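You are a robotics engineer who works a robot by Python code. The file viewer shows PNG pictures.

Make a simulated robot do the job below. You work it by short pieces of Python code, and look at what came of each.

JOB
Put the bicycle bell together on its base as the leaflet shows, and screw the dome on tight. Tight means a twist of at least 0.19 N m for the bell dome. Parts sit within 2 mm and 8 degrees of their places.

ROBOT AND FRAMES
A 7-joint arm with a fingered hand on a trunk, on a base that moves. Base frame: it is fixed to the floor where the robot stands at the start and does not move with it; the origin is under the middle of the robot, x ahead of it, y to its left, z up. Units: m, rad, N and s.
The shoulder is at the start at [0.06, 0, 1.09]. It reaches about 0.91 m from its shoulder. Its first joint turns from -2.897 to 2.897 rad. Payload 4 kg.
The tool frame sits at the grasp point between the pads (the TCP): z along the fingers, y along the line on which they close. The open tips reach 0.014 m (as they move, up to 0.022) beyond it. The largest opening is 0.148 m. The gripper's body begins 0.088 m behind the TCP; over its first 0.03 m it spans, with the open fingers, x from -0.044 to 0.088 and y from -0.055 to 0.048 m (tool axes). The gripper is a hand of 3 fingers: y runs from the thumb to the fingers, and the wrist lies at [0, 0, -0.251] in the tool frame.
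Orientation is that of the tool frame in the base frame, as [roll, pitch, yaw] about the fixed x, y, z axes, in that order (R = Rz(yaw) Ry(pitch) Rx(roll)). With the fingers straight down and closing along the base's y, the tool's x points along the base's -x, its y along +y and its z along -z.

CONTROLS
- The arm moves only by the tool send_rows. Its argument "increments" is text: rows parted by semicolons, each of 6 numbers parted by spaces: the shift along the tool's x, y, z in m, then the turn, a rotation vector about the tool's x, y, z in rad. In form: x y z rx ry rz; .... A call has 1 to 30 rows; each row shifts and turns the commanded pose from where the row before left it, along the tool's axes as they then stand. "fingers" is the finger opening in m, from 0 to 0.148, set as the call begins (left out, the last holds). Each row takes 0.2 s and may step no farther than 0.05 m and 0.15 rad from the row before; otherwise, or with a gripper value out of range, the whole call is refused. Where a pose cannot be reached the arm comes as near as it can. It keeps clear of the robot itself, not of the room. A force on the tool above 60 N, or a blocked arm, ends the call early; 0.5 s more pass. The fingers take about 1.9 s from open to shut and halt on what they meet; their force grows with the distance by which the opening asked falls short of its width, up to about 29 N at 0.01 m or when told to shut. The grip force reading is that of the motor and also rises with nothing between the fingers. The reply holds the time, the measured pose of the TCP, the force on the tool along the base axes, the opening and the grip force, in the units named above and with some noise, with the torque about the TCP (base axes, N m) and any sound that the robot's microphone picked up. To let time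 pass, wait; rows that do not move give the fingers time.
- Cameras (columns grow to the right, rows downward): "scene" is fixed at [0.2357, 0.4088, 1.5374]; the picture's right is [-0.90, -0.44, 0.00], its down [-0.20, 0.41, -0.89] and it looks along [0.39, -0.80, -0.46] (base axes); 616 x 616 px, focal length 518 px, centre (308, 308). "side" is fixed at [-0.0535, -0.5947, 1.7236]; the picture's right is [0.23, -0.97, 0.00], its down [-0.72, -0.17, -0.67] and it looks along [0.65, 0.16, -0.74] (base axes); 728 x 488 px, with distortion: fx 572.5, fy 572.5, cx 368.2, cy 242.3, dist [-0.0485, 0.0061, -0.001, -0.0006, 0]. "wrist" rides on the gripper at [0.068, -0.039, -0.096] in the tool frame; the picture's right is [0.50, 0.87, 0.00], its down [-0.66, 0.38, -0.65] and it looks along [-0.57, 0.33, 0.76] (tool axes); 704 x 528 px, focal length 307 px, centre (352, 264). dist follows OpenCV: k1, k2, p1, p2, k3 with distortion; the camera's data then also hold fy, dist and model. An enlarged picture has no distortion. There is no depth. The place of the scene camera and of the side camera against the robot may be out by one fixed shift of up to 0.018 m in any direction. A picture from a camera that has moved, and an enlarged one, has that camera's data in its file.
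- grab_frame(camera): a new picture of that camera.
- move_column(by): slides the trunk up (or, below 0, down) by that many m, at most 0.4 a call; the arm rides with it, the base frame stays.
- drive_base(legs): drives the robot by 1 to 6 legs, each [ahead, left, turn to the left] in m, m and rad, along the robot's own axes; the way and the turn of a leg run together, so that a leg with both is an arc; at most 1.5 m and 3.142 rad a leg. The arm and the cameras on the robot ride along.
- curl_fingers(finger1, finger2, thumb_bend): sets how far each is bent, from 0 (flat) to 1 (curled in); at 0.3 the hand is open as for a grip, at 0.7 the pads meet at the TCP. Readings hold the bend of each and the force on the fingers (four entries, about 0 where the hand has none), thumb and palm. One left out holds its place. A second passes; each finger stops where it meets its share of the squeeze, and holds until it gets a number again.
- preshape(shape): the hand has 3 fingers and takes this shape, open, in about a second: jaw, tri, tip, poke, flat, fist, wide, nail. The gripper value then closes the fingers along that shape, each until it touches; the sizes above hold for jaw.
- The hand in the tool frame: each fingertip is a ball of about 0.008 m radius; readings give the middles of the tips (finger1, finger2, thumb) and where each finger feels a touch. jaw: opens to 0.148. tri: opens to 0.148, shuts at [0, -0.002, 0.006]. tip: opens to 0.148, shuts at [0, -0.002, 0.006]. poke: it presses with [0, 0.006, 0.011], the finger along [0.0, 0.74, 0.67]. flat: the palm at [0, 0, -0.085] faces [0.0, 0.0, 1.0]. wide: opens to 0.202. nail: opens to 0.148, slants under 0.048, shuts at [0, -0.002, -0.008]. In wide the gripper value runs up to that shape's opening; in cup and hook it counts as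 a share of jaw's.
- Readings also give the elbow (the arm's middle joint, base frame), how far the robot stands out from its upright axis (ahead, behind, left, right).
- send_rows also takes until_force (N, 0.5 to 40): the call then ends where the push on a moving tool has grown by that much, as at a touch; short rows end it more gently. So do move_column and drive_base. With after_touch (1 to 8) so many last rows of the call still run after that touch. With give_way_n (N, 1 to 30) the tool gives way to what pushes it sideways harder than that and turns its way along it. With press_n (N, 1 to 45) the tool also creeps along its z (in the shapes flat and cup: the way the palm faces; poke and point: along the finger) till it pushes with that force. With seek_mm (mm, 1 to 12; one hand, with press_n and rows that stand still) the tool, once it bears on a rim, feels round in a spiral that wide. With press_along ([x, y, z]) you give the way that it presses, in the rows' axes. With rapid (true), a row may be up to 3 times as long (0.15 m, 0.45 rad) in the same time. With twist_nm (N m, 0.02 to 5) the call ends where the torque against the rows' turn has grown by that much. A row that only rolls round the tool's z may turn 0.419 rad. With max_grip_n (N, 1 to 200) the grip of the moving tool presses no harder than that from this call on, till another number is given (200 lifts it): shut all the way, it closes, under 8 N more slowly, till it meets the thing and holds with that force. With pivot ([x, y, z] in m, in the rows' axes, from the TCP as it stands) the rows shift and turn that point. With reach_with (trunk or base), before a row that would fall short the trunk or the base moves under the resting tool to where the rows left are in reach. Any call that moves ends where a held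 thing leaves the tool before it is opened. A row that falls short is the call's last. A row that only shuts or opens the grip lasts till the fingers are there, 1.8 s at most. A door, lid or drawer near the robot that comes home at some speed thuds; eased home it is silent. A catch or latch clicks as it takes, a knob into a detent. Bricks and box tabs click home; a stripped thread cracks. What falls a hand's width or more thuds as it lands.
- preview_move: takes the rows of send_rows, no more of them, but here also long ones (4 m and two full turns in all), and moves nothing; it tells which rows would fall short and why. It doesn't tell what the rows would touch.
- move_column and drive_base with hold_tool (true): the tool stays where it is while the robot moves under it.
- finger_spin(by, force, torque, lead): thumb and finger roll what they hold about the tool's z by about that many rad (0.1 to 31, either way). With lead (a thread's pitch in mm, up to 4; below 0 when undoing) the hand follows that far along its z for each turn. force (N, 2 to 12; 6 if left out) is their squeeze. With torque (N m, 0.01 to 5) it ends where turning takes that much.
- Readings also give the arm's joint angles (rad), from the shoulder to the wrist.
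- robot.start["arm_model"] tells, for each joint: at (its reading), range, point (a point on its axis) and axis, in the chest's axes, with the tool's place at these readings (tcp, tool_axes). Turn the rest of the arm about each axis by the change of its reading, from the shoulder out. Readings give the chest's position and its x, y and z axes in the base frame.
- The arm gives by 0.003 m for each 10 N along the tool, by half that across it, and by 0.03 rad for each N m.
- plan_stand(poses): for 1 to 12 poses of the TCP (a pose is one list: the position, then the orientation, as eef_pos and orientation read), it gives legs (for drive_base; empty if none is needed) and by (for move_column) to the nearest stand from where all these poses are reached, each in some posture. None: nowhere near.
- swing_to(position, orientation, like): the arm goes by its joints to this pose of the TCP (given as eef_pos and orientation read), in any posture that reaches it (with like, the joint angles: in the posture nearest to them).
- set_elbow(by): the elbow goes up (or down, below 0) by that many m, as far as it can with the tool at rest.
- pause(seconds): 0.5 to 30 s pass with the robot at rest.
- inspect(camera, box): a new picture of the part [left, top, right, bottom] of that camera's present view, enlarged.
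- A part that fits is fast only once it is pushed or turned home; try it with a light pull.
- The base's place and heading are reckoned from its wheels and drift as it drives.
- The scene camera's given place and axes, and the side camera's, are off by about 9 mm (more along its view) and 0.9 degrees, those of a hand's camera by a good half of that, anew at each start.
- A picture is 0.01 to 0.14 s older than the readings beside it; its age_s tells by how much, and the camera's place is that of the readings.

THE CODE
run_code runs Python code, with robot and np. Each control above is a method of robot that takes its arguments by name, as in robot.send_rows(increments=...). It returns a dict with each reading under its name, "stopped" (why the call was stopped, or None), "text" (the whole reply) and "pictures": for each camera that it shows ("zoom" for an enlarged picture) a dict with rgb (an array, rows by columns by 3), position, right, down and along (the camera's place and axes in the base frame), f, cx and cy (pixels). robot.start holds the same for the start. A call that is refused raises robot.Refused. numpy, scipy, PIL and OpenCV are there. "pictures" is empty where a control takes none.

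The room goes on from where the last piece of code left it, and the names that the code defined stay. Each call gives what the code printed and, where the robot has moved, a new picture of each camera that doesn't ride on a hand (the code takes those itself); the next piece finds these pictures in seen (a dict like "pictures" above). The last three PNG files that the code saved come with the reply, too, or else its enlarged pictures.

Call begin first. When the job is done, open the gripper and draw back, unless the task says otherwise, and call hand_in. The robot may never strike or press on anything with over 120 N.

Request:
begin()

```text
The code runs in /workdir/runs/start0.
time: 0.0
eef_pos: [0.2328, -0.3194, 1.1735]
orientation: [3.141, 0.001, -3.141]
ft_force: [-0.5, 0.2, 0.6]
ft_torque: [0.01, 0.01, 0.02]
finger_gap: 0.1479
finger_force: 0.0
shape: jaw
bend: [0.3, 0.3, 0.3]
finger forces: [0.0, 0.1, 0.0, 0.1, 0.1, 0.0]
fingertips: [[0.0711, 0.0415, 0.0052], [-0.0709, 0.0414, 0.0056], [0.0004, -0.0818, 0.006]]
joint angles: [-0.724, -0.457, -1.367, 1.684, -0.447, 1.559, -2.183]
elbow: [-0.0245, -0.122, 1.3942]
trunk travel left (down, up): [-0.525, 0.065]
robot x, y, heading: [-0.0024, 0.0006, 0.003]
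stands out: [0.316, 0.285, 0.356, 0.411]
chest position: [-0.0001, 0.0007, 1.091]
chest axes: [[1.0, 0.0, 0.0], [0.0, 1.0, 0.0], [0.0, 0.0, 1.0]]
at 0 s; pictures: scene, side
```

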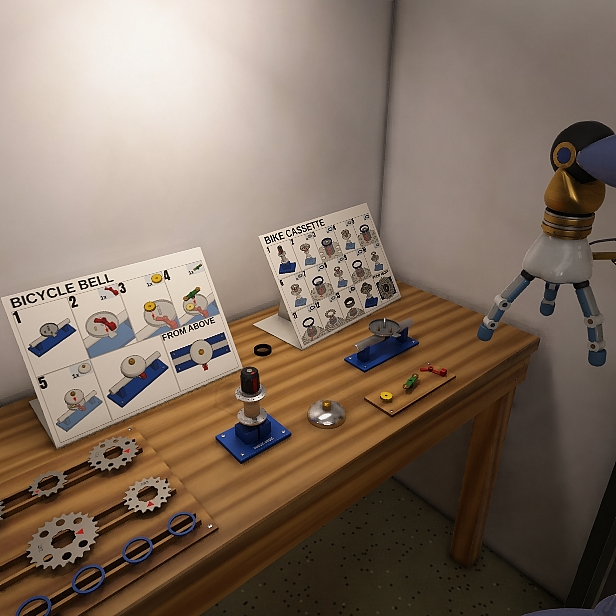

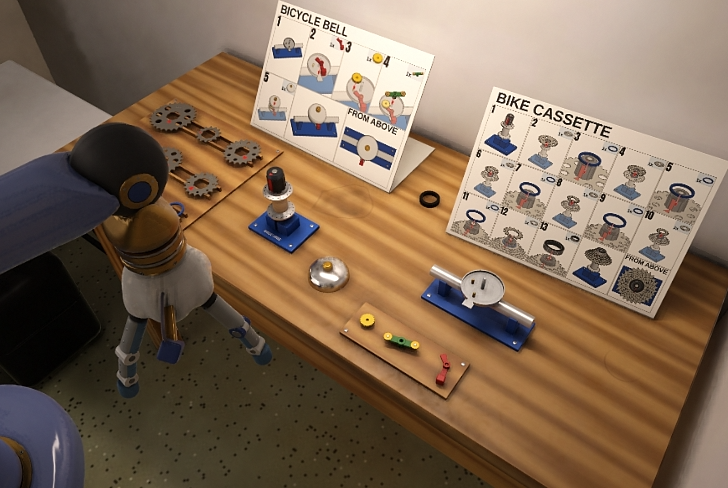

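```python
print(robot.start.keys())
print(robot.start['arm_model'])
from PIL import Image
def save(p,name):
    Image.fromarray(np.asarray(p['rgb']).astype(np.uint8)).save(name)
r=robot.inspect(camera='scene',box=[0,240,250,450]); save(r['pictures']['zoom'],'a.png')
print({k:v for k,v in r['pictures']['zoom'].items() if k!='rgb'}, r['pictures']['zoom']['rgb'].shape)
r=robot.inspect(camera='side',box=[245,0,445,200]); save(r['pictures']['zoom'],'b.png')
r=robot.inspect(camera='side',box=[300,240,550,410]); save(r['pictures']['zoom'],'c.png')
```

```text
dict_keys(['stopped', 'text', 'time', 'eef_pos', 'orientation', 'ft_force', 'ft_torque', 'finger_gap', 'finger_force', 'shape', 'bend', 'finger forces', 'fingertips', 'joint angles', 'elbow', 'trunk travel left (down, up)', 'robot x, y, heading', 'stands out', 'chest position', 'chest axes', 'pictures', 'arm_model'])
{'at': [-0.72518, -0.45745, -1.36589, 1.68424, -0.44715, 1.5584, -2.18306], 'range': [[-2.86234, 2.86234], [-1.46608, 2.05949], [-2.56563, 2.56563], [0.03491, 2.56563], [-2.86234, 2.86234], [-2.00713, 2.00713], [-3.00197, 3.00197]], 'point': [[0.06, 0.0, -0.1617], [0.06, 0.0, 0.0002], [0.0267, -0.0296, 0.0908], [-0.0225, -0.1209, 0.3055], [0.0534, -0.1935, 0.3371], [0.2334, -0.3199, 0.3344], [0.2334, -0.3199, 0.2644]], 'axis': [[0.0, 0.0, -1.0], [-0.6632, 0.7484, 0.0], [-0.3305, -0.2929, 0.8972], [0.5225, 0.7349, 0.4324], [0.8183, -0.5746, -0.0123], [0.5747, 0.8184, 0.0], [0.0, 0.0, -1.0]], 'slides': [False, False, False, False, False, False, False], 'tcp': [0.2334, -0.3199, 0.0837], 'tool_axes': [[-1.0, 0.0, 0.0], [0.0, 1.0, 0.0], [0.0, 0.0, -1.0]]}
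{'position': array([0.2357, 0.4088, 1.5374]), 'right': array([-0.8964, -0.4432,  0.    ]), 'down': array([-0.2023,  0.4091, -0.8898]), 'along': array([ 0.3944, -0.7976, -0.4563]), 'f': 1275.0, 'cx': 758.9, 'cy': 216.8, 'age_s': 0.049} (616, 616, 3)
at 0 s; pictures: a.png, b.png, c.png
```

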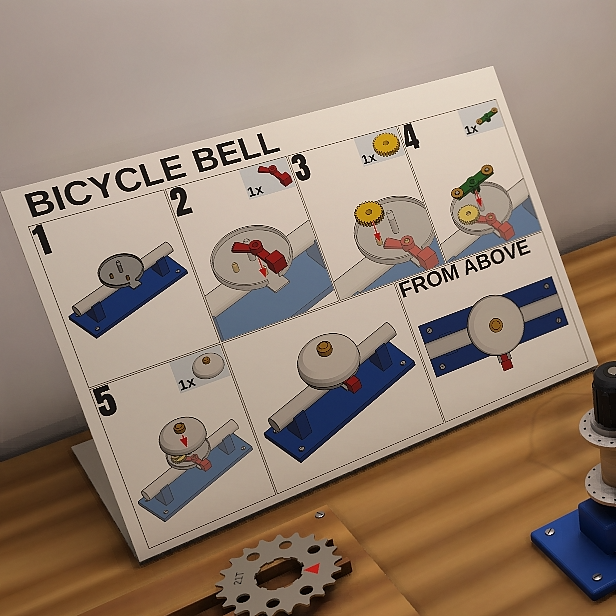

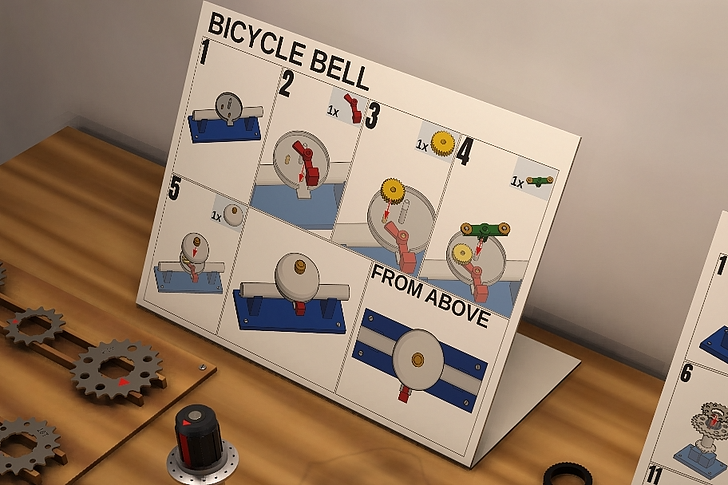

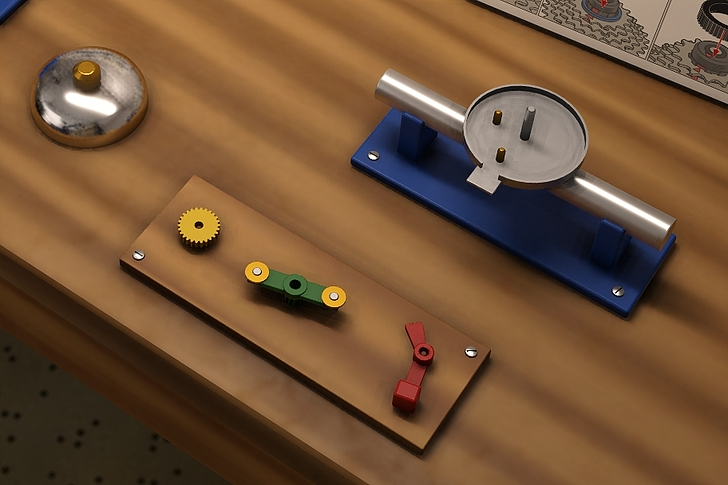

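```python
r=robot.inspect(camera='side',box=[295,25,385,115]); save(r['pictures']['zoom'],'a.png')
r=robot.inspect(camera='side',box=[335,40,435,140]); save(r['pictures']['zoom'],'b.png')
r=robot.inspect(camera='scene',box=[65,280,165,380]); save(r['pictures']['zoom'],'c.png')
```

```text
at 0 s; pictures: a.png, b.png, c.png
```

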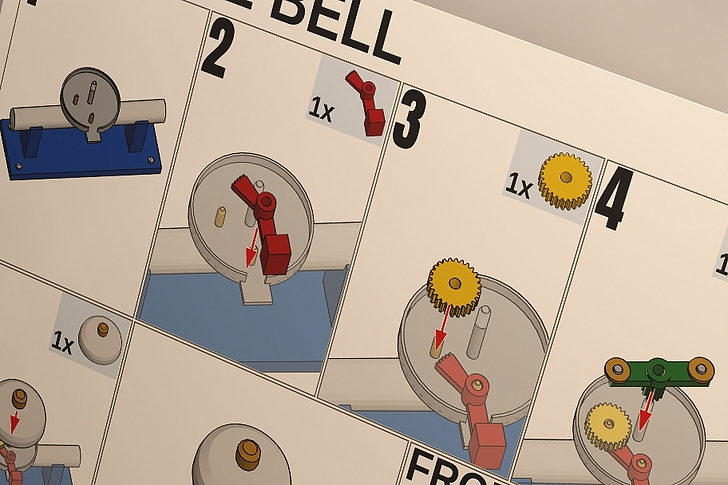

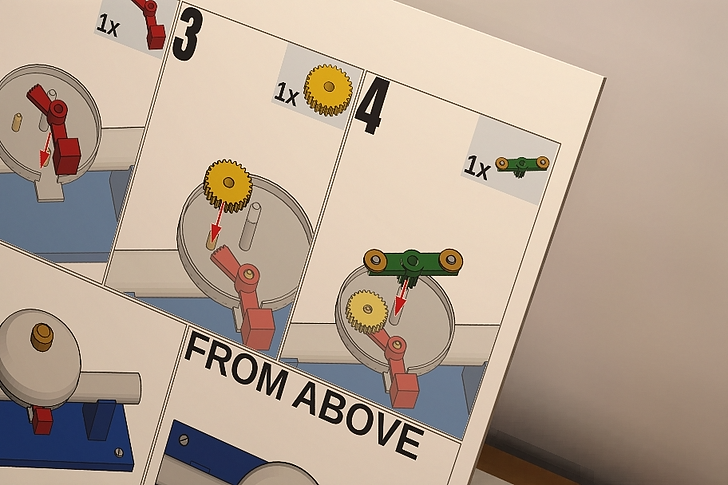

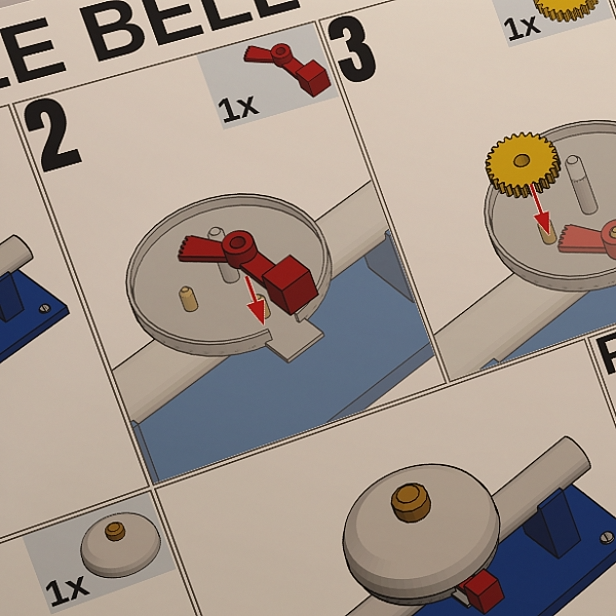

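```python
r=robot.inspect(camera='scene',box=[125,265,225,365]); save(r['pictures']['zoom'],'a.png')
r=robot.inspect(camera='scene',box=[335,305,455,425]); save(r['pictures']['zoom'],'b.png')
r=robot.inspect(camera='side',box=[420,250,540,350]); save(r['pictures']['zoom'],'c.png')
```

```text
at 0 s; pictures: a.png, b.png, c.png
```

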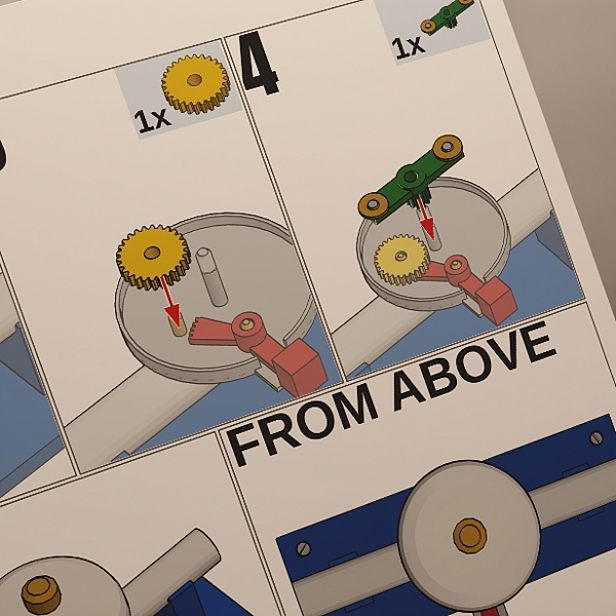

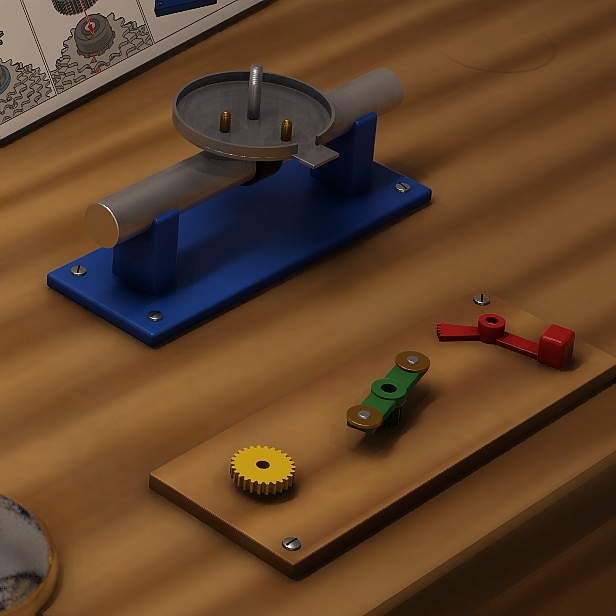

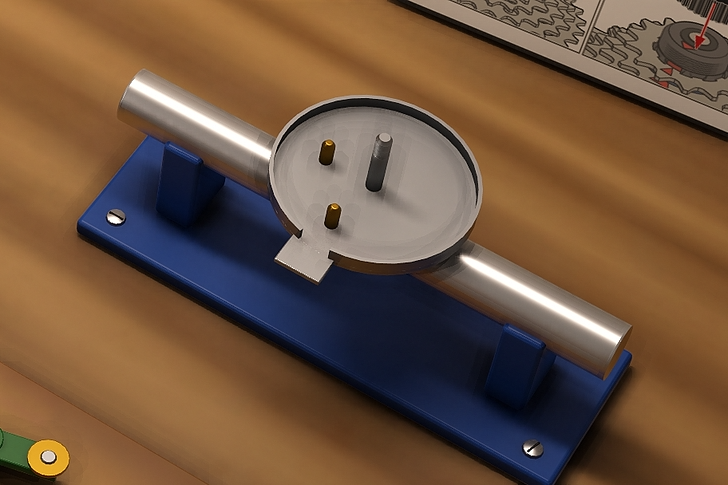

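```python
import cv2, pickle
from scipy.spatial.transform import Rotation as Rot
P={}
def zoom(cam,box,name):
    r=robot.inspect(camera=cam,box=box); p=r['pictures']['zoom']; P[name]=p; save(p,name+'.png'); return p
def ray(p,u,v):
    d=np.array(p['along'])+np.array(p['right'])*(u-p['cx'])/p['f']+np.array(p['down'])*(v-p['cy'])/p.get('fy',p['f'])
    return np.array(p['position']),d/np.linalg.norm(d)
def tri(*obs):
    A=np.zeros((3,3));b=np.zeros(3);rs=[]
    for p,u,v in obs:
        o,d=ray(p,u,v);M=np.eye(3)-np.outer(d,d);A+=M;b+=M@o;rs.append((o,M))
    x=np.linalg.solve(A,b)
    return x,[round(float(np.linalg.norm(M@(x-o))),5) for o,M in rs]
def onz(p,u,v,z):
    o,d=ray(p,u,v);return o+d*(z-o[2])/d[2]
def proj(p,X):
    d=np.array(X)-np.array(p['position']);z=d@np.array(p['along'])
    return np.array([p['cx']+p['f']*(d@np.array(p['right']))/z,p['cy']+p.get('fy',p['f'])*(d@np.array(p['down']))/z])
np.set_printoptions(precision=4,suppress=True,linewidth=160)
zoom('side',[345,295,470,395],'sd_parts')
zoom('scene',[360,345,460,425],'sc_parts')
zoom('scene',[340,295,425,380],'sc_base')
```

```text
at 0 s; pictures: sd_parts.png, sc_parts.png, sc_base.png
```

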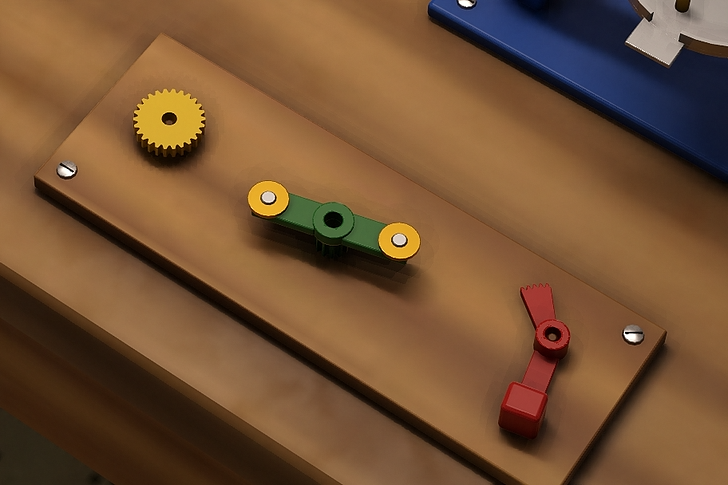

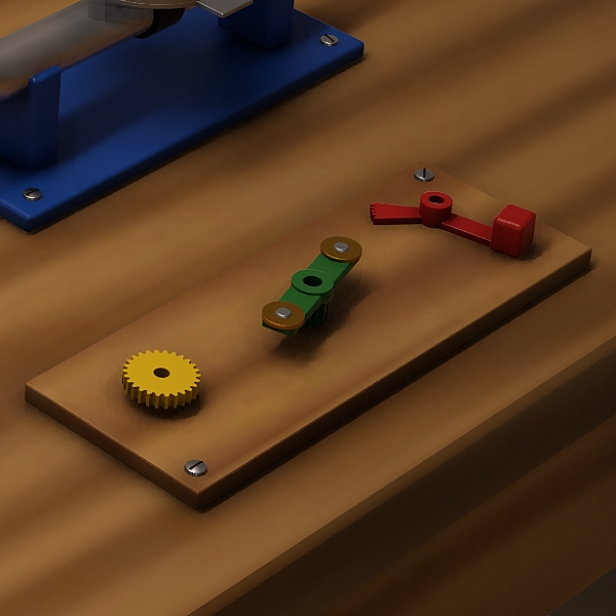

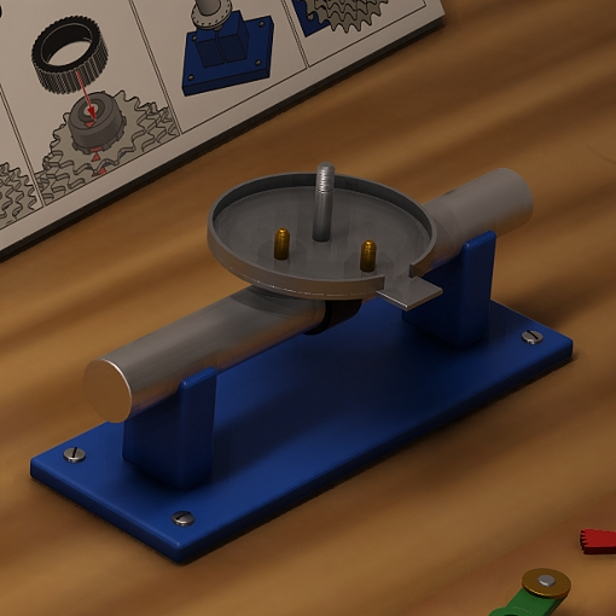

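```python
zoom('side',[420,250,540,350],'sd_base')
zoom('side',[280,235,380,305],'sd_dome')
zoom('scene',[290,380,360,450],'sc_dome')
```

```text
at 0 s; pictures: sd_base.png, sd_dome.png, sc_dome.png
```

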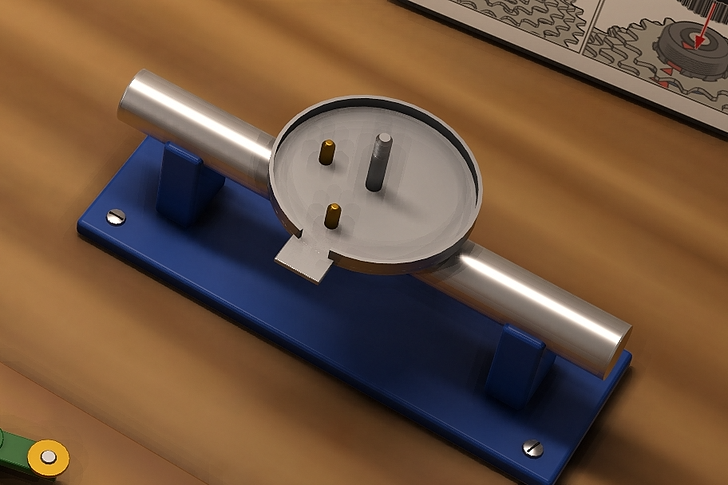

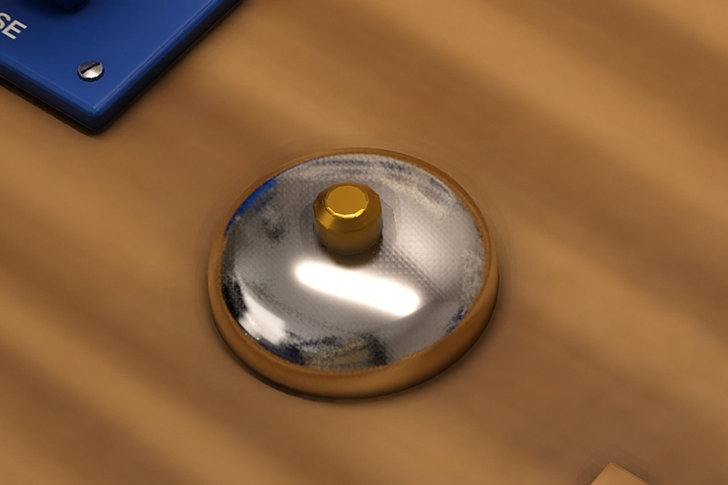

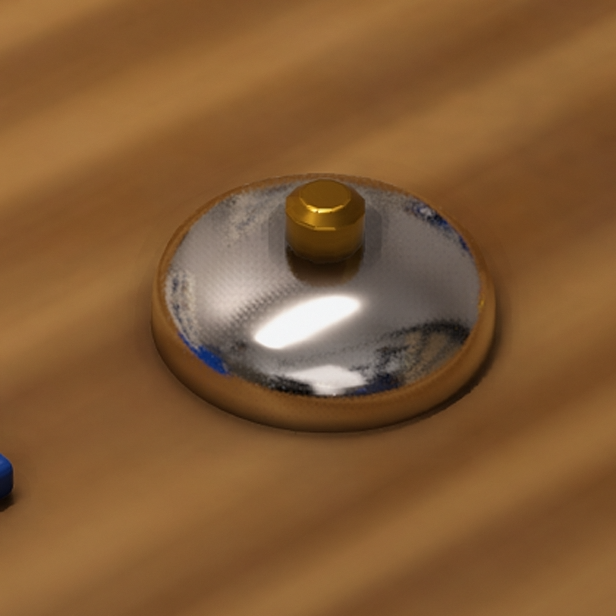

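```python
for n,(a,ua,b,ub) in dict(
 gear=('sd_parts',(169.5,118.5),'sc_parts',(161.5,372.5)),
 strk=('sd_parts',(333,219),'sc_parts',(312.5,281)),
 w1=('sd_parts',(268.5,197.5),'sc_parts',(283.5,312.5)),
 w2=('sd_parts',(399.5,240),'sc_parts',(341.5,246.5)),
 lev=('sd_parts',(552.5,333),'sc_parts',(436.5,200)),
 pad=('sd_parts',(524,399),'sc_parts',(514,215)),
 sec=('sd_parts',(536,286),'sc_parts',(373,209)),
 scr1=('sd_parts',(66.5,169),'sc_parts',(196,467)),
 scr2=('sd_parts',(633,334),'sc_parts',(424,174)),
 c1=('sd_parts',(161,34),'sc_parts',(25,386)),
 c2=('sd_parts',(34,178),'sc_parts',(202,493)),
 post=('sd_base',(385,137),'sc_base',(326,165)),
 postb=('sd_base',(374.5,185),'sc_base',(322,237)),
 pinG=('sd_base',(329,143),'sc_base',(283,231)),
 pinL=('sd_base',(335,207),'sc_base',(370,243)),
 bs1=('sd_base',(116,216),'sc_base',(183,517)),
 bs2=('sd_base',(533,448),'sc_base',(531,337)),
 dome=('sd_dome',(347,200),'sc_dome',(325,195)),
).items():
    print(n,tri((P[a],*ua),(P[b],*ub)))
print(robot.start['text'])
```

```text
gear (array([ 0.4908, -0.4581,  0.8847]), [0.01293, 0.01293])
strk (array([ 0.4583, -0.5245,  0.891 ]), [0.01335, 0.01335])
w1 (array([ 0.4616, -0.5008,  0.8915]), [0.01315, 0.01315])
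w2 (array([ 0.4548, -0.5487,  0.8918]), [0.01336, 0.01336])
lev (array([ 0.4347, -0.6056,  0.8841]), [0.01402, 0.01402])
pad (array([ 0.4051, -0.5998,  0.8893]), [0.01365, 0.01365])
sec (array([ 0.4556, -0.5976,  0.8785]), [0.01365, 0.01365])
scr1 (array([ 0.4671, -0.4254,  0.8755]), [0.01273, 0.01273])
scr2 (array([ 0.4455, -0.6328,  0.8764]), [0.01392, 0.01392])
c1 (array([ 0.5344, -0.4444,  0.8738]), [0.01294, 0.01294])
c2 (array([ 0.4615, -0.4147,  0.8743]), [0.01268, 0.01268])
post (array([ 0.5619, -0.6436,  0.9655]), [0.01383, 0.01383])
postb (array([ 0.5617, -0.6438,  0.9384]), [0.01399, 0.01399])
pinG (array([ 0.5694, -0.6257,  0.9478]), [0.01383, 0.01383])
pinL (array([ 0.5417, -0.6309,  0.9475]), [0.01389, 0.01389])
bs1 (array([ 0.5736, -0.5541,  0.8774]), [0.01378, 0.01378])
bs2 (array([ 0.5062, -0.714 ,  0.8771]), [0.01453, 0.01453])
dome (array([ 0.5828, -0.3606,  0.9029]), [0.01241, 0.01241])
time: 0.0
eef_pos: [0.2328, -0.3194, 1.1735]
orientation: [3.141, 0.001, -3.141]
ft_force: [-0.5, 0.2, 0.6]
ft_torque: [0.01, 0.01, 0.02]
finger_gap: 0.1479
finger_force: 0.0
shape: jaw
bend: [0.3, 0.3, 0.3]
finger forces: [0.0, 0.1, 0.0, 0.1, 0.1, 0.0]
fingertips: [[0.0711, 0.0415, 0.0052], [-0.0709, 0.0414, 0.0056], [0.0004, -0.0818, 0.006]]
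joint angles: [-0.724, -0.457, -1.367, 1.684, -0.447, 1.559, -2.183]
elbow: [-0.0245, -0.122, 1.3942]
trunk travel left (down, up): [-0.525, 0.065]
robot x, y, heading: [-0.0024, 0.0006, 0.003]
stands out: [0.316, 0.285, 0.356, 0.411]
chest position: [-0.0001, 0.0007, 1.091]
chest axes: [[1.0, 0.0, 0.0], [0.0, 1.0, 0.0], [0.0, 0.0, 1.0]]
at 0 s; pictures: none, as the robot has not moved
```

```python
r=robot.grab_frame(camera='wrist'); p=r['pictures']['wrist']; save(p,'a.png'); print({k:v for k,v in p.items() if k!='rgb'})
z=zoom('scene',[380,380,616,616],'b')
im=np.clip((np.asarray(z['rgb'])/255.)**0.55*255,0,255).astype(np.uint8); Image.fromarray(im).save('b.png')
sc=robot.start['pictures']['scene']; sd=robot.start['pictures']['side']
print({k:v for k,v in sd.items() if k!='rgb'})
for uv in [(540,340),(400,432),(140,605),(397,281),(0,405)]: print(onz(sc,*uv,0.865))
for uv in [(100,222),(500,468),(655,485),(728,262),(222,52)]: print(onz(sd,*uv,0.865))
poses=[[0.49,-0.458,0.88,np.pi,0,np.pi],[0.43,-0.6,0.88,np.pi,0,np.pi],[0.56,-0.64,0.95,np.pi,0,np.pi],[0.56,-0.64,1.05,np.pi,0,np.pi],[0.58,-0.36,0.9,np.pi,0,np.pi]]
print(robot.plan_stand(poses=poses)['text'])
```

```text
{'position': array([ 0.1652, -0.3601,  1.2693]), 'right': array([-0.5014,  0.8652,  0.0001]), 'down': array([0.6547, 0.3793, 0.6538]), 'along': array([ 0.5656,  0.3279, -0.7567]), 'f': 306.8, 'cx': 352.0, 'cy': 264.0, 'age_s': 0.016}
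{'position': array([-0.0535, -0.5947,  1.7236]), 'right': array([ 0.2329, -0.9725,  0.    ]), 'down': array([-0.7209, -0.1727, -0.6712]), 'along': array([ 0.6528,  0.1564, -0.7413]), 'f': 572.5, 'cx': 368.2, 'cy': 242.3, 'fy': 572.5, 'dist': array([-0.0485,  0.0061, -0.001 , -0.0006,  0.    ]), 'model': 'radial', 'age_s': 0.048}
[ 0.2094 -0.8681  0.865 ]
[ 0.4231 -0.3729  0.865 ]
[0.6316 0.1175 0.865 ]
[ 0.6471 -1.0597  0.865 ]
[ 1.1961 -0.0845  0.865 ]
[0.6277 0.145  0.865 ]
[ 0.3069 -0.7104  0.865 ]
[ 0.3347 -0.9328  0.865 ]
[ 0.8163 -1.1122  0.865 ]
[1.3266 0.1711 0.865 ]
legs: [[0.15, -0.3, 0.0]]
by: 0.0
at 0 s; pictures: scene, side, a.png, b.png
```

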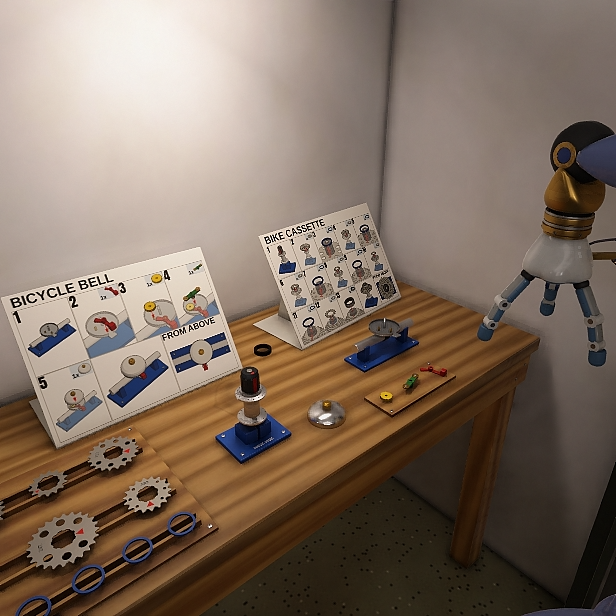

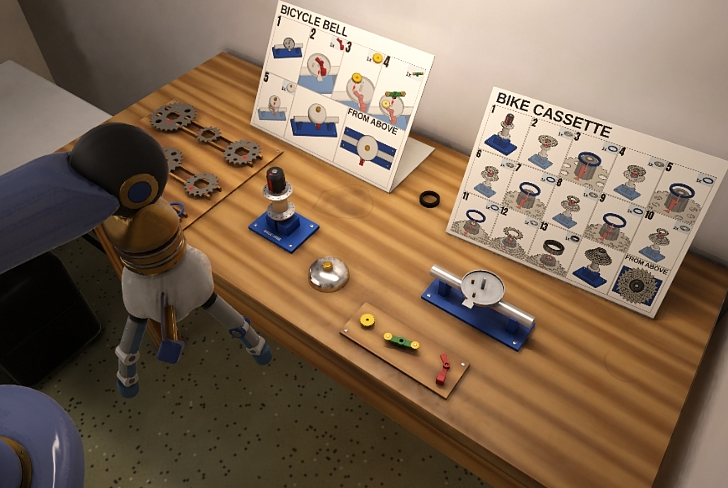

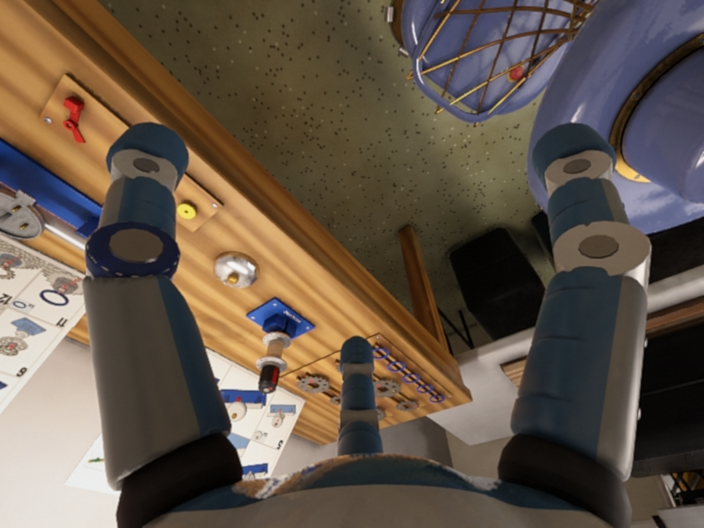

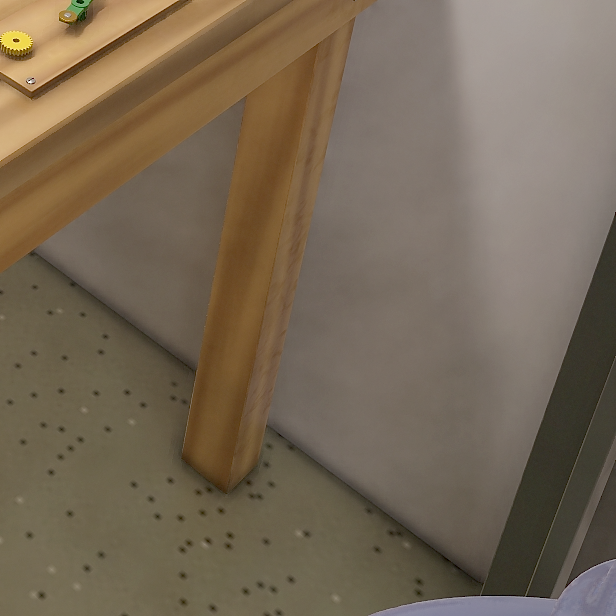

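```python
N=np.array([0.919,-0.393,0]);T=np.array([0.393,0.919,0])
def nt(x): return np.array([x@N,x@T,x[2]])
zb=P['b']
for uv in [(485,585),(40,258),(228,490)]: print(nt(onz(zb,*uv,0)))
pw=p
print(tri((sd,100,330),(pw,500,228)), nt(tri((sd,100,330),(pw,500,228))[0]))
for s in ['tip','nail']:
    r=robot.preshape(shape=s); print(s,r['fingertips'],r['finger_gap'])
    for g in [0.048,0.03,0.02,0.01]:
        r=robot.send_rows(increments='0 0 0 0 0 0',fingers=g); print(g,r['fingertips'],r['finger_gap'],r['bend'],r['finger_force'])
    r2=robot.grab_frame(camera='wrist'); save(r2['pictures']['wrist'],s+'.png')
print(r['text']); print(r['pictures'].keys())
zoom('scene',[490,270,616,396],'c')
```

```text
[ 0.301  -0.7845  0.    ]
[ 0.9821 -0.7785  0.    ]
[ 0.57   -0.6608  0.    ]
(array([ 0.2163, -0.2316,  1.1561]), [0.02831, 0.02831]) [ 0.2898 -0.1279  1.1561]
tip [[0.0711, 0.0415, 0.0052], [-0.0709, 0.0414, 0.0056], [0.0004, -0.0818, 0.006]] 0.1479
0.048 [[0.0264, 0.0148, 0.0063], [-0.0271, 0.0149, 0.0066], [0.0005, -0.0321, 0.0062]] 0.0477 [0.58, 0.58, 0.57] 0.0
0.03 [[0.0156, 0.0092, 0.0035], [-0.0154, 0.0088, 0.0036], [-0.0002, -0.0198, 0.0053]] 0.0279 [0.66, 0.66, 0.62] 0.1
0.02 [[0.0138, 0.0065, 0.0036], [-0.0129, 0.0062, 0.0041], [-0.0003, -0.0161, 0.0037]] 0.02 [0.67, 0.67, 0.65] 0.1
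0.01 [[0.0104, 0.0065, 0.0061], [-0.0116, 0.0067, 0.0055], [0.0002, -0.0134, 0.0054]] 0.0096 [0.68, 0.68, 0.67] 0.1
nail [[0.0682, 0.0404, 0.0065], [-0.069, 0.0394, 0.0069], [-0.0005, -0.0817, 0.0063]] 0.1462
0.048 [[0.0271, 0.0157, -0.0088], [-0.0271, 0.0158, -0.0082], [-0.0001, -0.0315, -0.0071]] 0.0482 [0.61, 0.61, 0.49] 0.1
0.03 [[0.0204, 0.0106, -0.008], [-0.0201, 0.0109, -0.009], [0.0003, -0.0227, -0.0078]] 0.0281 [0.67, 0.67, 0.55] 0.0
0.02 [[0.0121, 0.0066, -0.0103], [-0.0121, 0.0065, -0.0093], [-0.0006, -0.0165, -0.0087]] 0.0178 [0.73, 0.73, 0.58] 0.1
0.01 [[0.0095, 0.0049, -0.0085], [-0.0091, 0.0054, -0.0086], [0.0001, -0.0124, -0.0094]] 0.0095 [0.74, 0.74, 0.61] 0.0
time: 13.7
eef_pos: [0.2328, -0.3194, 1.1735]
orientation: [3.141, 0.001, -3.141]
ft_force: [0.1, 0.1, 0.8]
mean force: [-0.18, 0.23, -0.07]
ft_torque: [-0.01, -0.01, 0.0]
finger_gap: 0.0095
finger_force: 0.0
shape: nail
bend: [0.74, 0.74, 0.61]
finger forces: [0.0, 0.1, 0.0, 0.0, 0.0, 0.0]
fingertips: [[0.0095, 0.0049, -0.0085], [-0.0091, 0.0054, -0.0086], [0.0001, -0.0124, -0.0094]]
joint angles: [-0.724, -0.457, -1.367, 1.684, -0.447, 1.559, -2.183]
elbow: [-0.0245, -0.122, 1.3942]
joints allow a turn about the tool's z of: [5.585, -1.222]
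trunk travel left (down, up): [-0.525, 0.065]
robot x, y, heading: [-0.0024, 0.0006, 0.003]
stands out: [0.295, 0.285, 0.356, 0.387]
chest position: [-0.0001, 0.0007, 1.091]
chest axes: [[1.0, 0.0, 0.0], [0.0, 1.0, 0.0], [0.0, 0.0, 1.0]]
dict_keys([])
at 14 s; pictures: scene, side, tip.png, nail.png, c.png
```

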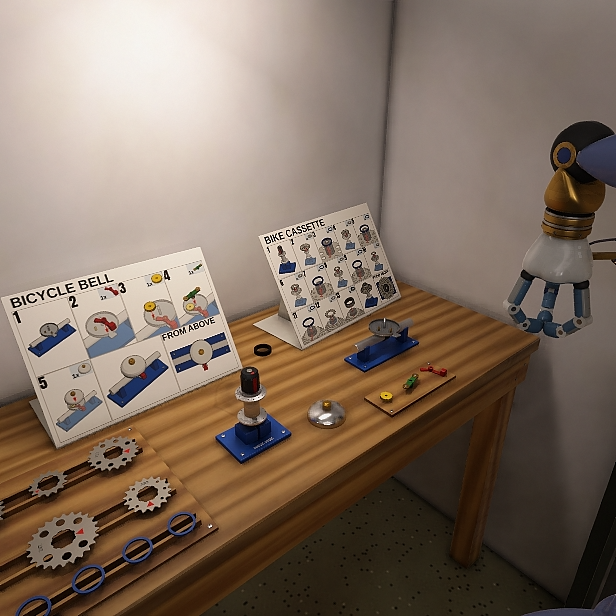

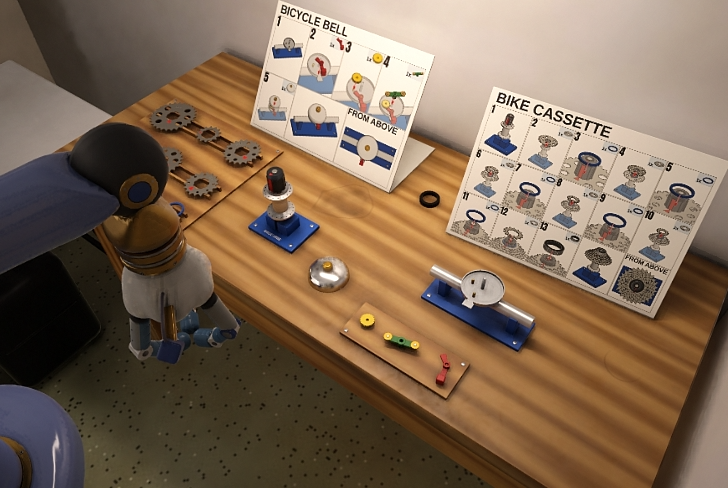

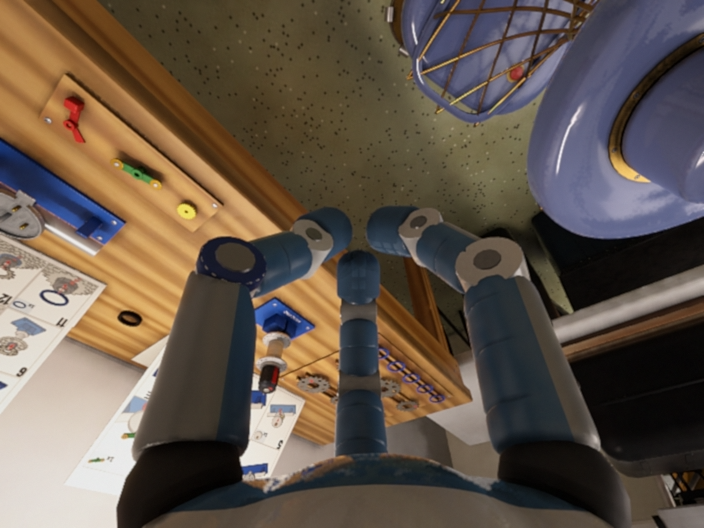

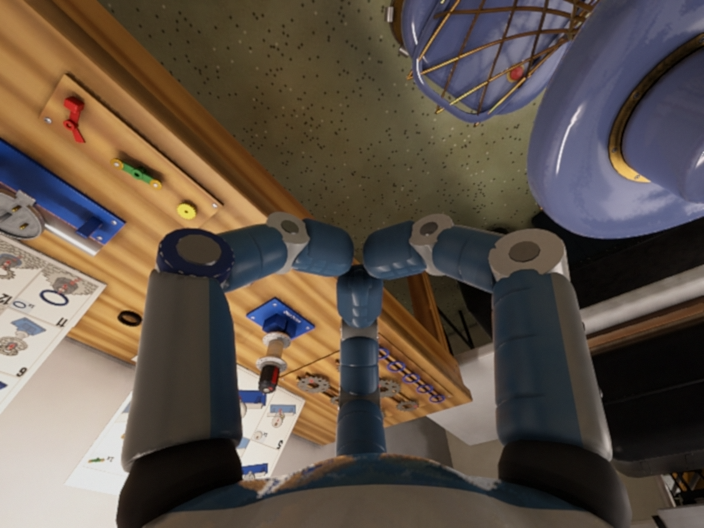

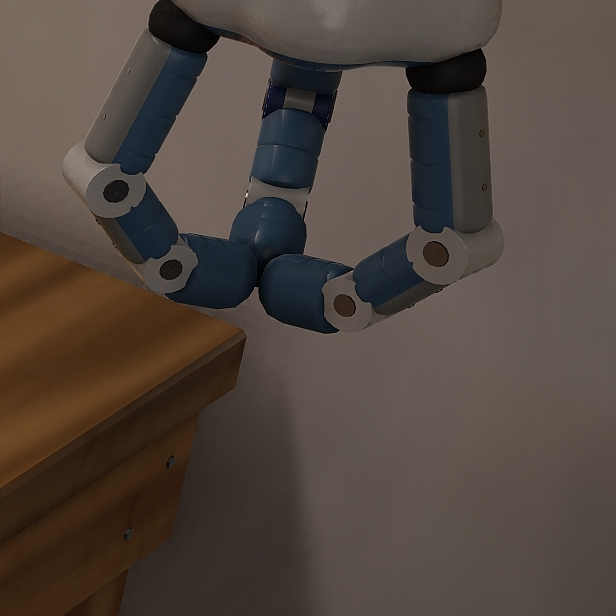

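```python
r=robot.preshape(shape='tip')
r=robot.drive_base(legs=[[0.03,-0.14,0],[0,0,-0.4]]); print(r['text'])
r2=robot.grab_frame(camera='wrist'); save(r2['pictures']['wrist'],'a.png')
```

```text
time: 17.2
eef_pos: [0.1184, -0.5235, 1.1734]
orientation: [3.141, 0.002, 2.735]
ft_force: [-0.8, 0.9, 1.3]
ft_torque: [0.01, -0.02, 0.01]
finger_gap: 0.1468
finger_force: 0.1
shape: tip
bend: [0.3, 0.3, 0.31]
finger forces: [0.0, 0.1, 0.0, 0.0, 0.0, 0.0]
fingertips: [[0.0698, 0.0408, 0.006], [-0.0694, 0.0415, 0.0066], [-0.0006, -0.082, 0.0064]]
joint angles: [-0.724, -0.457, -1.367, 1.684, -0.447, 1.559, -2.183]
elbow: [-0.0391, -0.2424, 1.3986]
trunk travel left (down, up): [-0.525, 0.065]
robot x, y, heading: [0.0302, -0.1372, -0.409]
stands out: [0.316, 0.321, 0.356, 0.411]
chest position: [0.0298, -0.1371, 1.0897]
chest axes: [[0.9181, -0.3963, 0.0001], [0.3963, 0.9181, 0.0], [0.0, 0.0001, 1.0]]
at 17 s; pictures: scene, side, a.png
```

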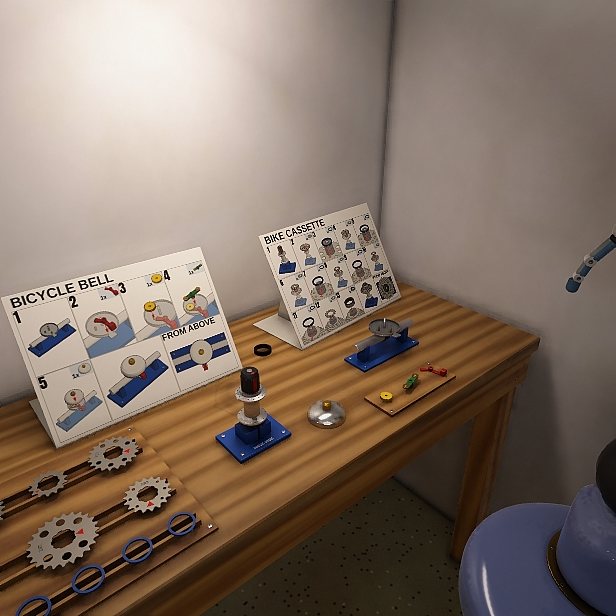

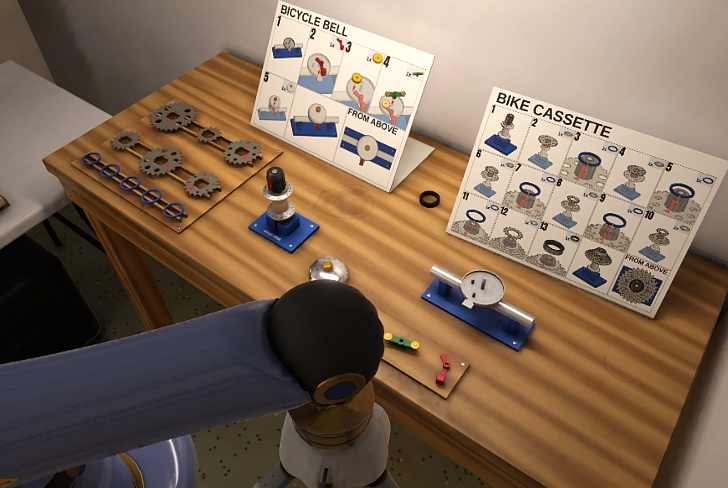

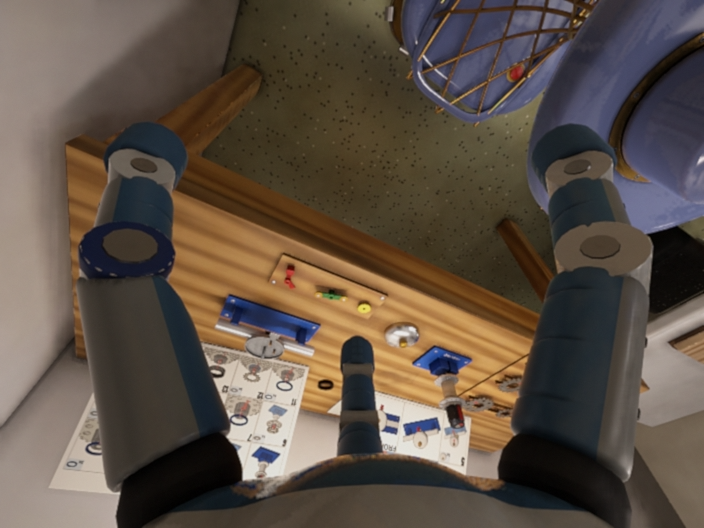

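```python
r=robot.drive_base(legs=[[0.125,-0.11,0]]); print(r['text'])
LAST=r
def RofO(o): return Rot.from_euler('xyz',o).as_matrix()
def Rdown(yaw):
    # tool z down; yaw = direction (in base) of the tool's x axis
    return RofO([np.pi,0,yaw])
def state():
    global LAST
    LAST=robot.pause(seconds=0.5); return LAST
def pose(r=None):
    r=r or LAST
    return np.array(r['eef_pos']),RofO(r['orientation'])
def mkrows(p0,R0,p1,R1,step=0.03,astep=0.12,nmin=1):
    rv=Rot.from_matrix(R0.T@R1).as_rotvec()
    n=int(max(nmin,np.ceil(np.linalg.norm(p1-p0)/step),np.ceil(np.linalg.norm(rv)/astep)))
    rows=[];R=R0.copy();dR=Rot.from_rotvec(rv/n).as_matrix()
    for i in range(n):
        d=R.T@(p1-p0)/n; rows.append(list(d)+list(rv/n)); R=R@dR
    return rows
def fmt(rows): return '; '.join(' '.join('%.6f'%x for x in r) for r in rows)
p0,R0=pose()
for yaw in [2.735,2.735+1,2.735-1]:
  for tgt in [(0.45,-0.56,1.0),(0.56,-0.64,1.02)]:
    rv=Rot.from_matrix(R0.T@Rdown(yaw)).as_rotvec()
    print(yaw,tgt,robot.preview_move(increments=fmt([list(R0.T@(np.array(tgt)-p0))+list(rv)]))['text'])
```

```text
time: 18.7
eef_pos: [0.188, -0.6704, 1.1734]
orientation: [3.141, 0.0, 2.735]
ft_force: [-0.1, 0.3, -0.2]
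ft_torque: [0.01, -0.03, 0.01]
finger_gap: 0.1468
finger_force: 0.1
shape: tip
bend: [0.3, 0.3, 0.31]
finger forces: [0.0, 0.0, 0.0, 0.1, 0.1, 0.1]
fingertips: [[0.0698, 0.0408, 0.006], [-0.0694, 0.0415, 0.0066], [-0.0006, -0.082, 0.0064]]
joint angles: [-0.726, -0.457, -1.367, 1.684, -0.447, 1.559, -2.183]
elbow: [0.0343, -0.3868, 1.3972]
trunk travel left (down, up): [-0.525, 0.065]
robot x, y, heading: [0.0997, -0.2829, -0.406]
stands out: [0.315, 0.327, 0.356, 0.411]
chest position: [0.1005, -0.2852, 1.0899]
chest axes: [[0.9184, -0.3958, 0.0004], [0.3958, 0.9184, -0.0004], [-0.0003, 0.0005, 1.0]]
2.735 (0.45, -0.56, 1.0) every row is in reach
fingertips at the last pose, as now bent (base frame): [[0.402, -0.496, 0.994], [0.531, -0.551, 0.994], [0.418, -0.636, 0.994]]
2.735 (0.56, -0.64, 1.02) every row is in reach
fingertips at the last pose, as now bent (base frame): [[0.512, -0.576, 1.014], [0.641, -0.631, 1.014], [0.528, -0.716, 1.014]]
3.735 (0.45, -0.56, 1.0) every row is in reach
fingertips at the last pose, as now bent (base frame): [[0.369, -0.566, 0.994], [0.485, -0.488, 0.994], [0.496, -0.629, 0.994]]
3.735 (0.56, -0.64, 1.02) every row is in reach
fingertips at the last pose, as now bent (base frame): [[0.479, -0.646, 1.014], [0.595, -0.568, 1.014], [0.606, -0.709, 1.014]]
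1.7349999999999999 (0.45, -0.56, 1.0) every row is in reach
fingertips at the last pose, as now bent (base frame): [[0.479, -0.485, 0.994], [0.502, -0.623, 0.994], [0.369, -0.574, 0.994]]
1.7349999999999999 (0.56, -0.64, 1.02) every row is in reach
fingertips at the last pose, as now bent (base frame): [[0.589, -0.565, 1.014], [0.612, -0.703, 1.014], [0.479, -0.654, 1.014]]
at 19 s; pictures: scene, side
```

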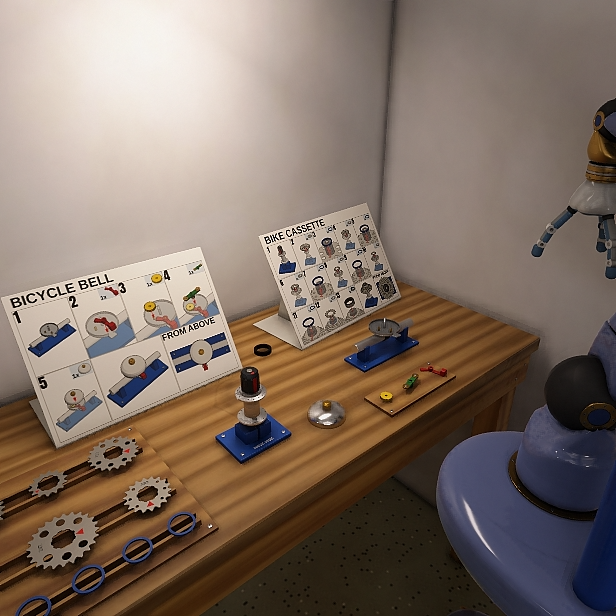

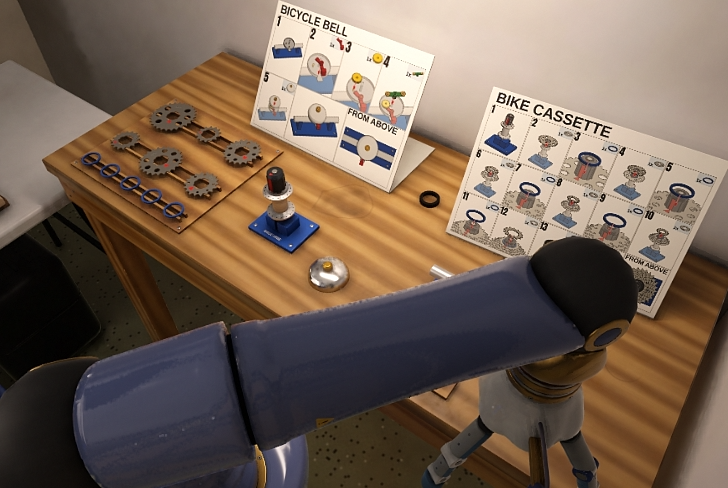

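```python
def send(rows,**kw):
    global LAST
    LAST=robot.send_rows(increments=fmt(rows) if not isinstance(rows,str) else rows,**kw)
    if LAST['stopped']: print('STOPPED:',LAST['stopped'])
    return LAST
def goto(p,R=None,step=0.03,astep=0.12,nmin=1,fix=0,**kw):
    p0,R0=pose(); p=np.array(p,float)
    if R is None: R=R0
    elif np.isscalar(R): R=Rdown(R)
    rows=mkrows(p0,R0,p,R,step,astep,nmin)
    while rows:
        r=send(rows[:30],**kw); rows=rows[30:]
        if r['stopped']: return r
    for i in range(fix):
        state(); p0,R0=pose()
        if np.linalg.norm(p0-p)<0.0002 and Rot.from_matrix(R0.T@R).magnitude()<0.003: break
        r=send(mkrows(p0,R0,p,R))
    return LAST
def brief(r=None):
    r=r or LAST
    print('t',r['time'],'pos',r['eef_pos'],'o',r['orientation'],'F',r.get('mean force',r['ft_force']),'Tq',r['ft_torque'],'gap',r['finger_gap'],'ff',r['finger_force'],r['finger forces'],'tips',r['fingertips'])
def wshot(name,box=None,sv=True):
    if box is None:
        r=robot.grab_frame(camera='wrist'); p=r['pictures']['wrist']
    else:
        r=robot.inspect(camera='wrist',box=[int(round(b)) for b in box]); p=r['pictures']['zoom']
    p=dict(p); p['tcp']=np.array(r['eef_pos'] if 'eef_pos' in r else LAST['eef_pos']); p['ori']=np.array(r['orientation'] if 'orientation' in r else LAST['orientation']); p['haspose']='eef_pos' in r
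    P[name]=p
    if sv: save(p,name+'.png')
    return p
Y0=2.735
goto([0.43,-0.58,1.10],Y0); brief()
goto([0.45,-0.56,0.97],Y0); brief(); state(); print(LAST['text'])
p=wshot('w0'); print(p['haspose'])
```

```text
t 20.9 pos [0.4313, -0.5801, 1.0988] o [-3.14, -0.002, 2.734] F [0.0, 0.4, 0.6] Tq [-0.03, -0.03, -0.02] gap 0.1468 ff 0.0 [0.0, 0.0, 0.1, 0.0, 0.0, 0.0] tips [[0.0698, 0.0408, 0.006], [-0.0694, 0.0415, 0.0066], [-0.0006, -0.082, 0.0064]]
t 22.4 pos [0.4494, -0.5588, 0.971] o [3.141, -0.002, 2.732] F [0.1, -0.6, 0.2] Tq [0.03, -0.04, -0.02] gap 0.1468 ff 0.0 [0.1, 0.0, 0.1, 0.0, 0.1, 0.0] tips [[0.0698, 0.0408, 0.006], [-0.0694, 0.0415, 0.0066], [-0.0006, -0.082, 0.0064]]
time: 22.9
eef_pos: [0.4494, -0.5588, 0.9709]
orientation: [3.141, 0.0, 2.734]
ft_force: [-0.5, -0.1, -0.6]
mean force: [0.13, -0.25, -0.01]
ft_torque: [-0.02, 0.0, -0.02]
finger_gap: 0.1468
finger_force: 0.1
shape: tip
bend: [0.3, 0.3, 0.31]
finger forces: [0.0, 0.0, 0.0, 0.0, 0.0, 0.0]
fingertips: [[0.0698, 0.0408, 0.006], [-0.0694, 0.0415, 0.0066], [-0.0006, -0.082, 0.0064]]
joint angles: [-1.908, -0.483, -1.998, 2.04, -0.541, 0.962, -1.379]
elbow: [0.1764, -0.481, 1.3809]
trunk travel left (down, up): [-0.525, 0.065]
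robot x, y, heading: [0.0996, -0.2827, -0.406]
stands out: [0.511, 0.327, 0.356, 0.282]
chest position: [0.1007, -0.2855, 1.0896]
chest axes: [[0.9184, -0.3957, -0.0001], [0.3957, 0.9184, 0.0], [0.0001, 0.0, 1.0]]
False
at 23 s; pictures: scene, side, w0.png
```

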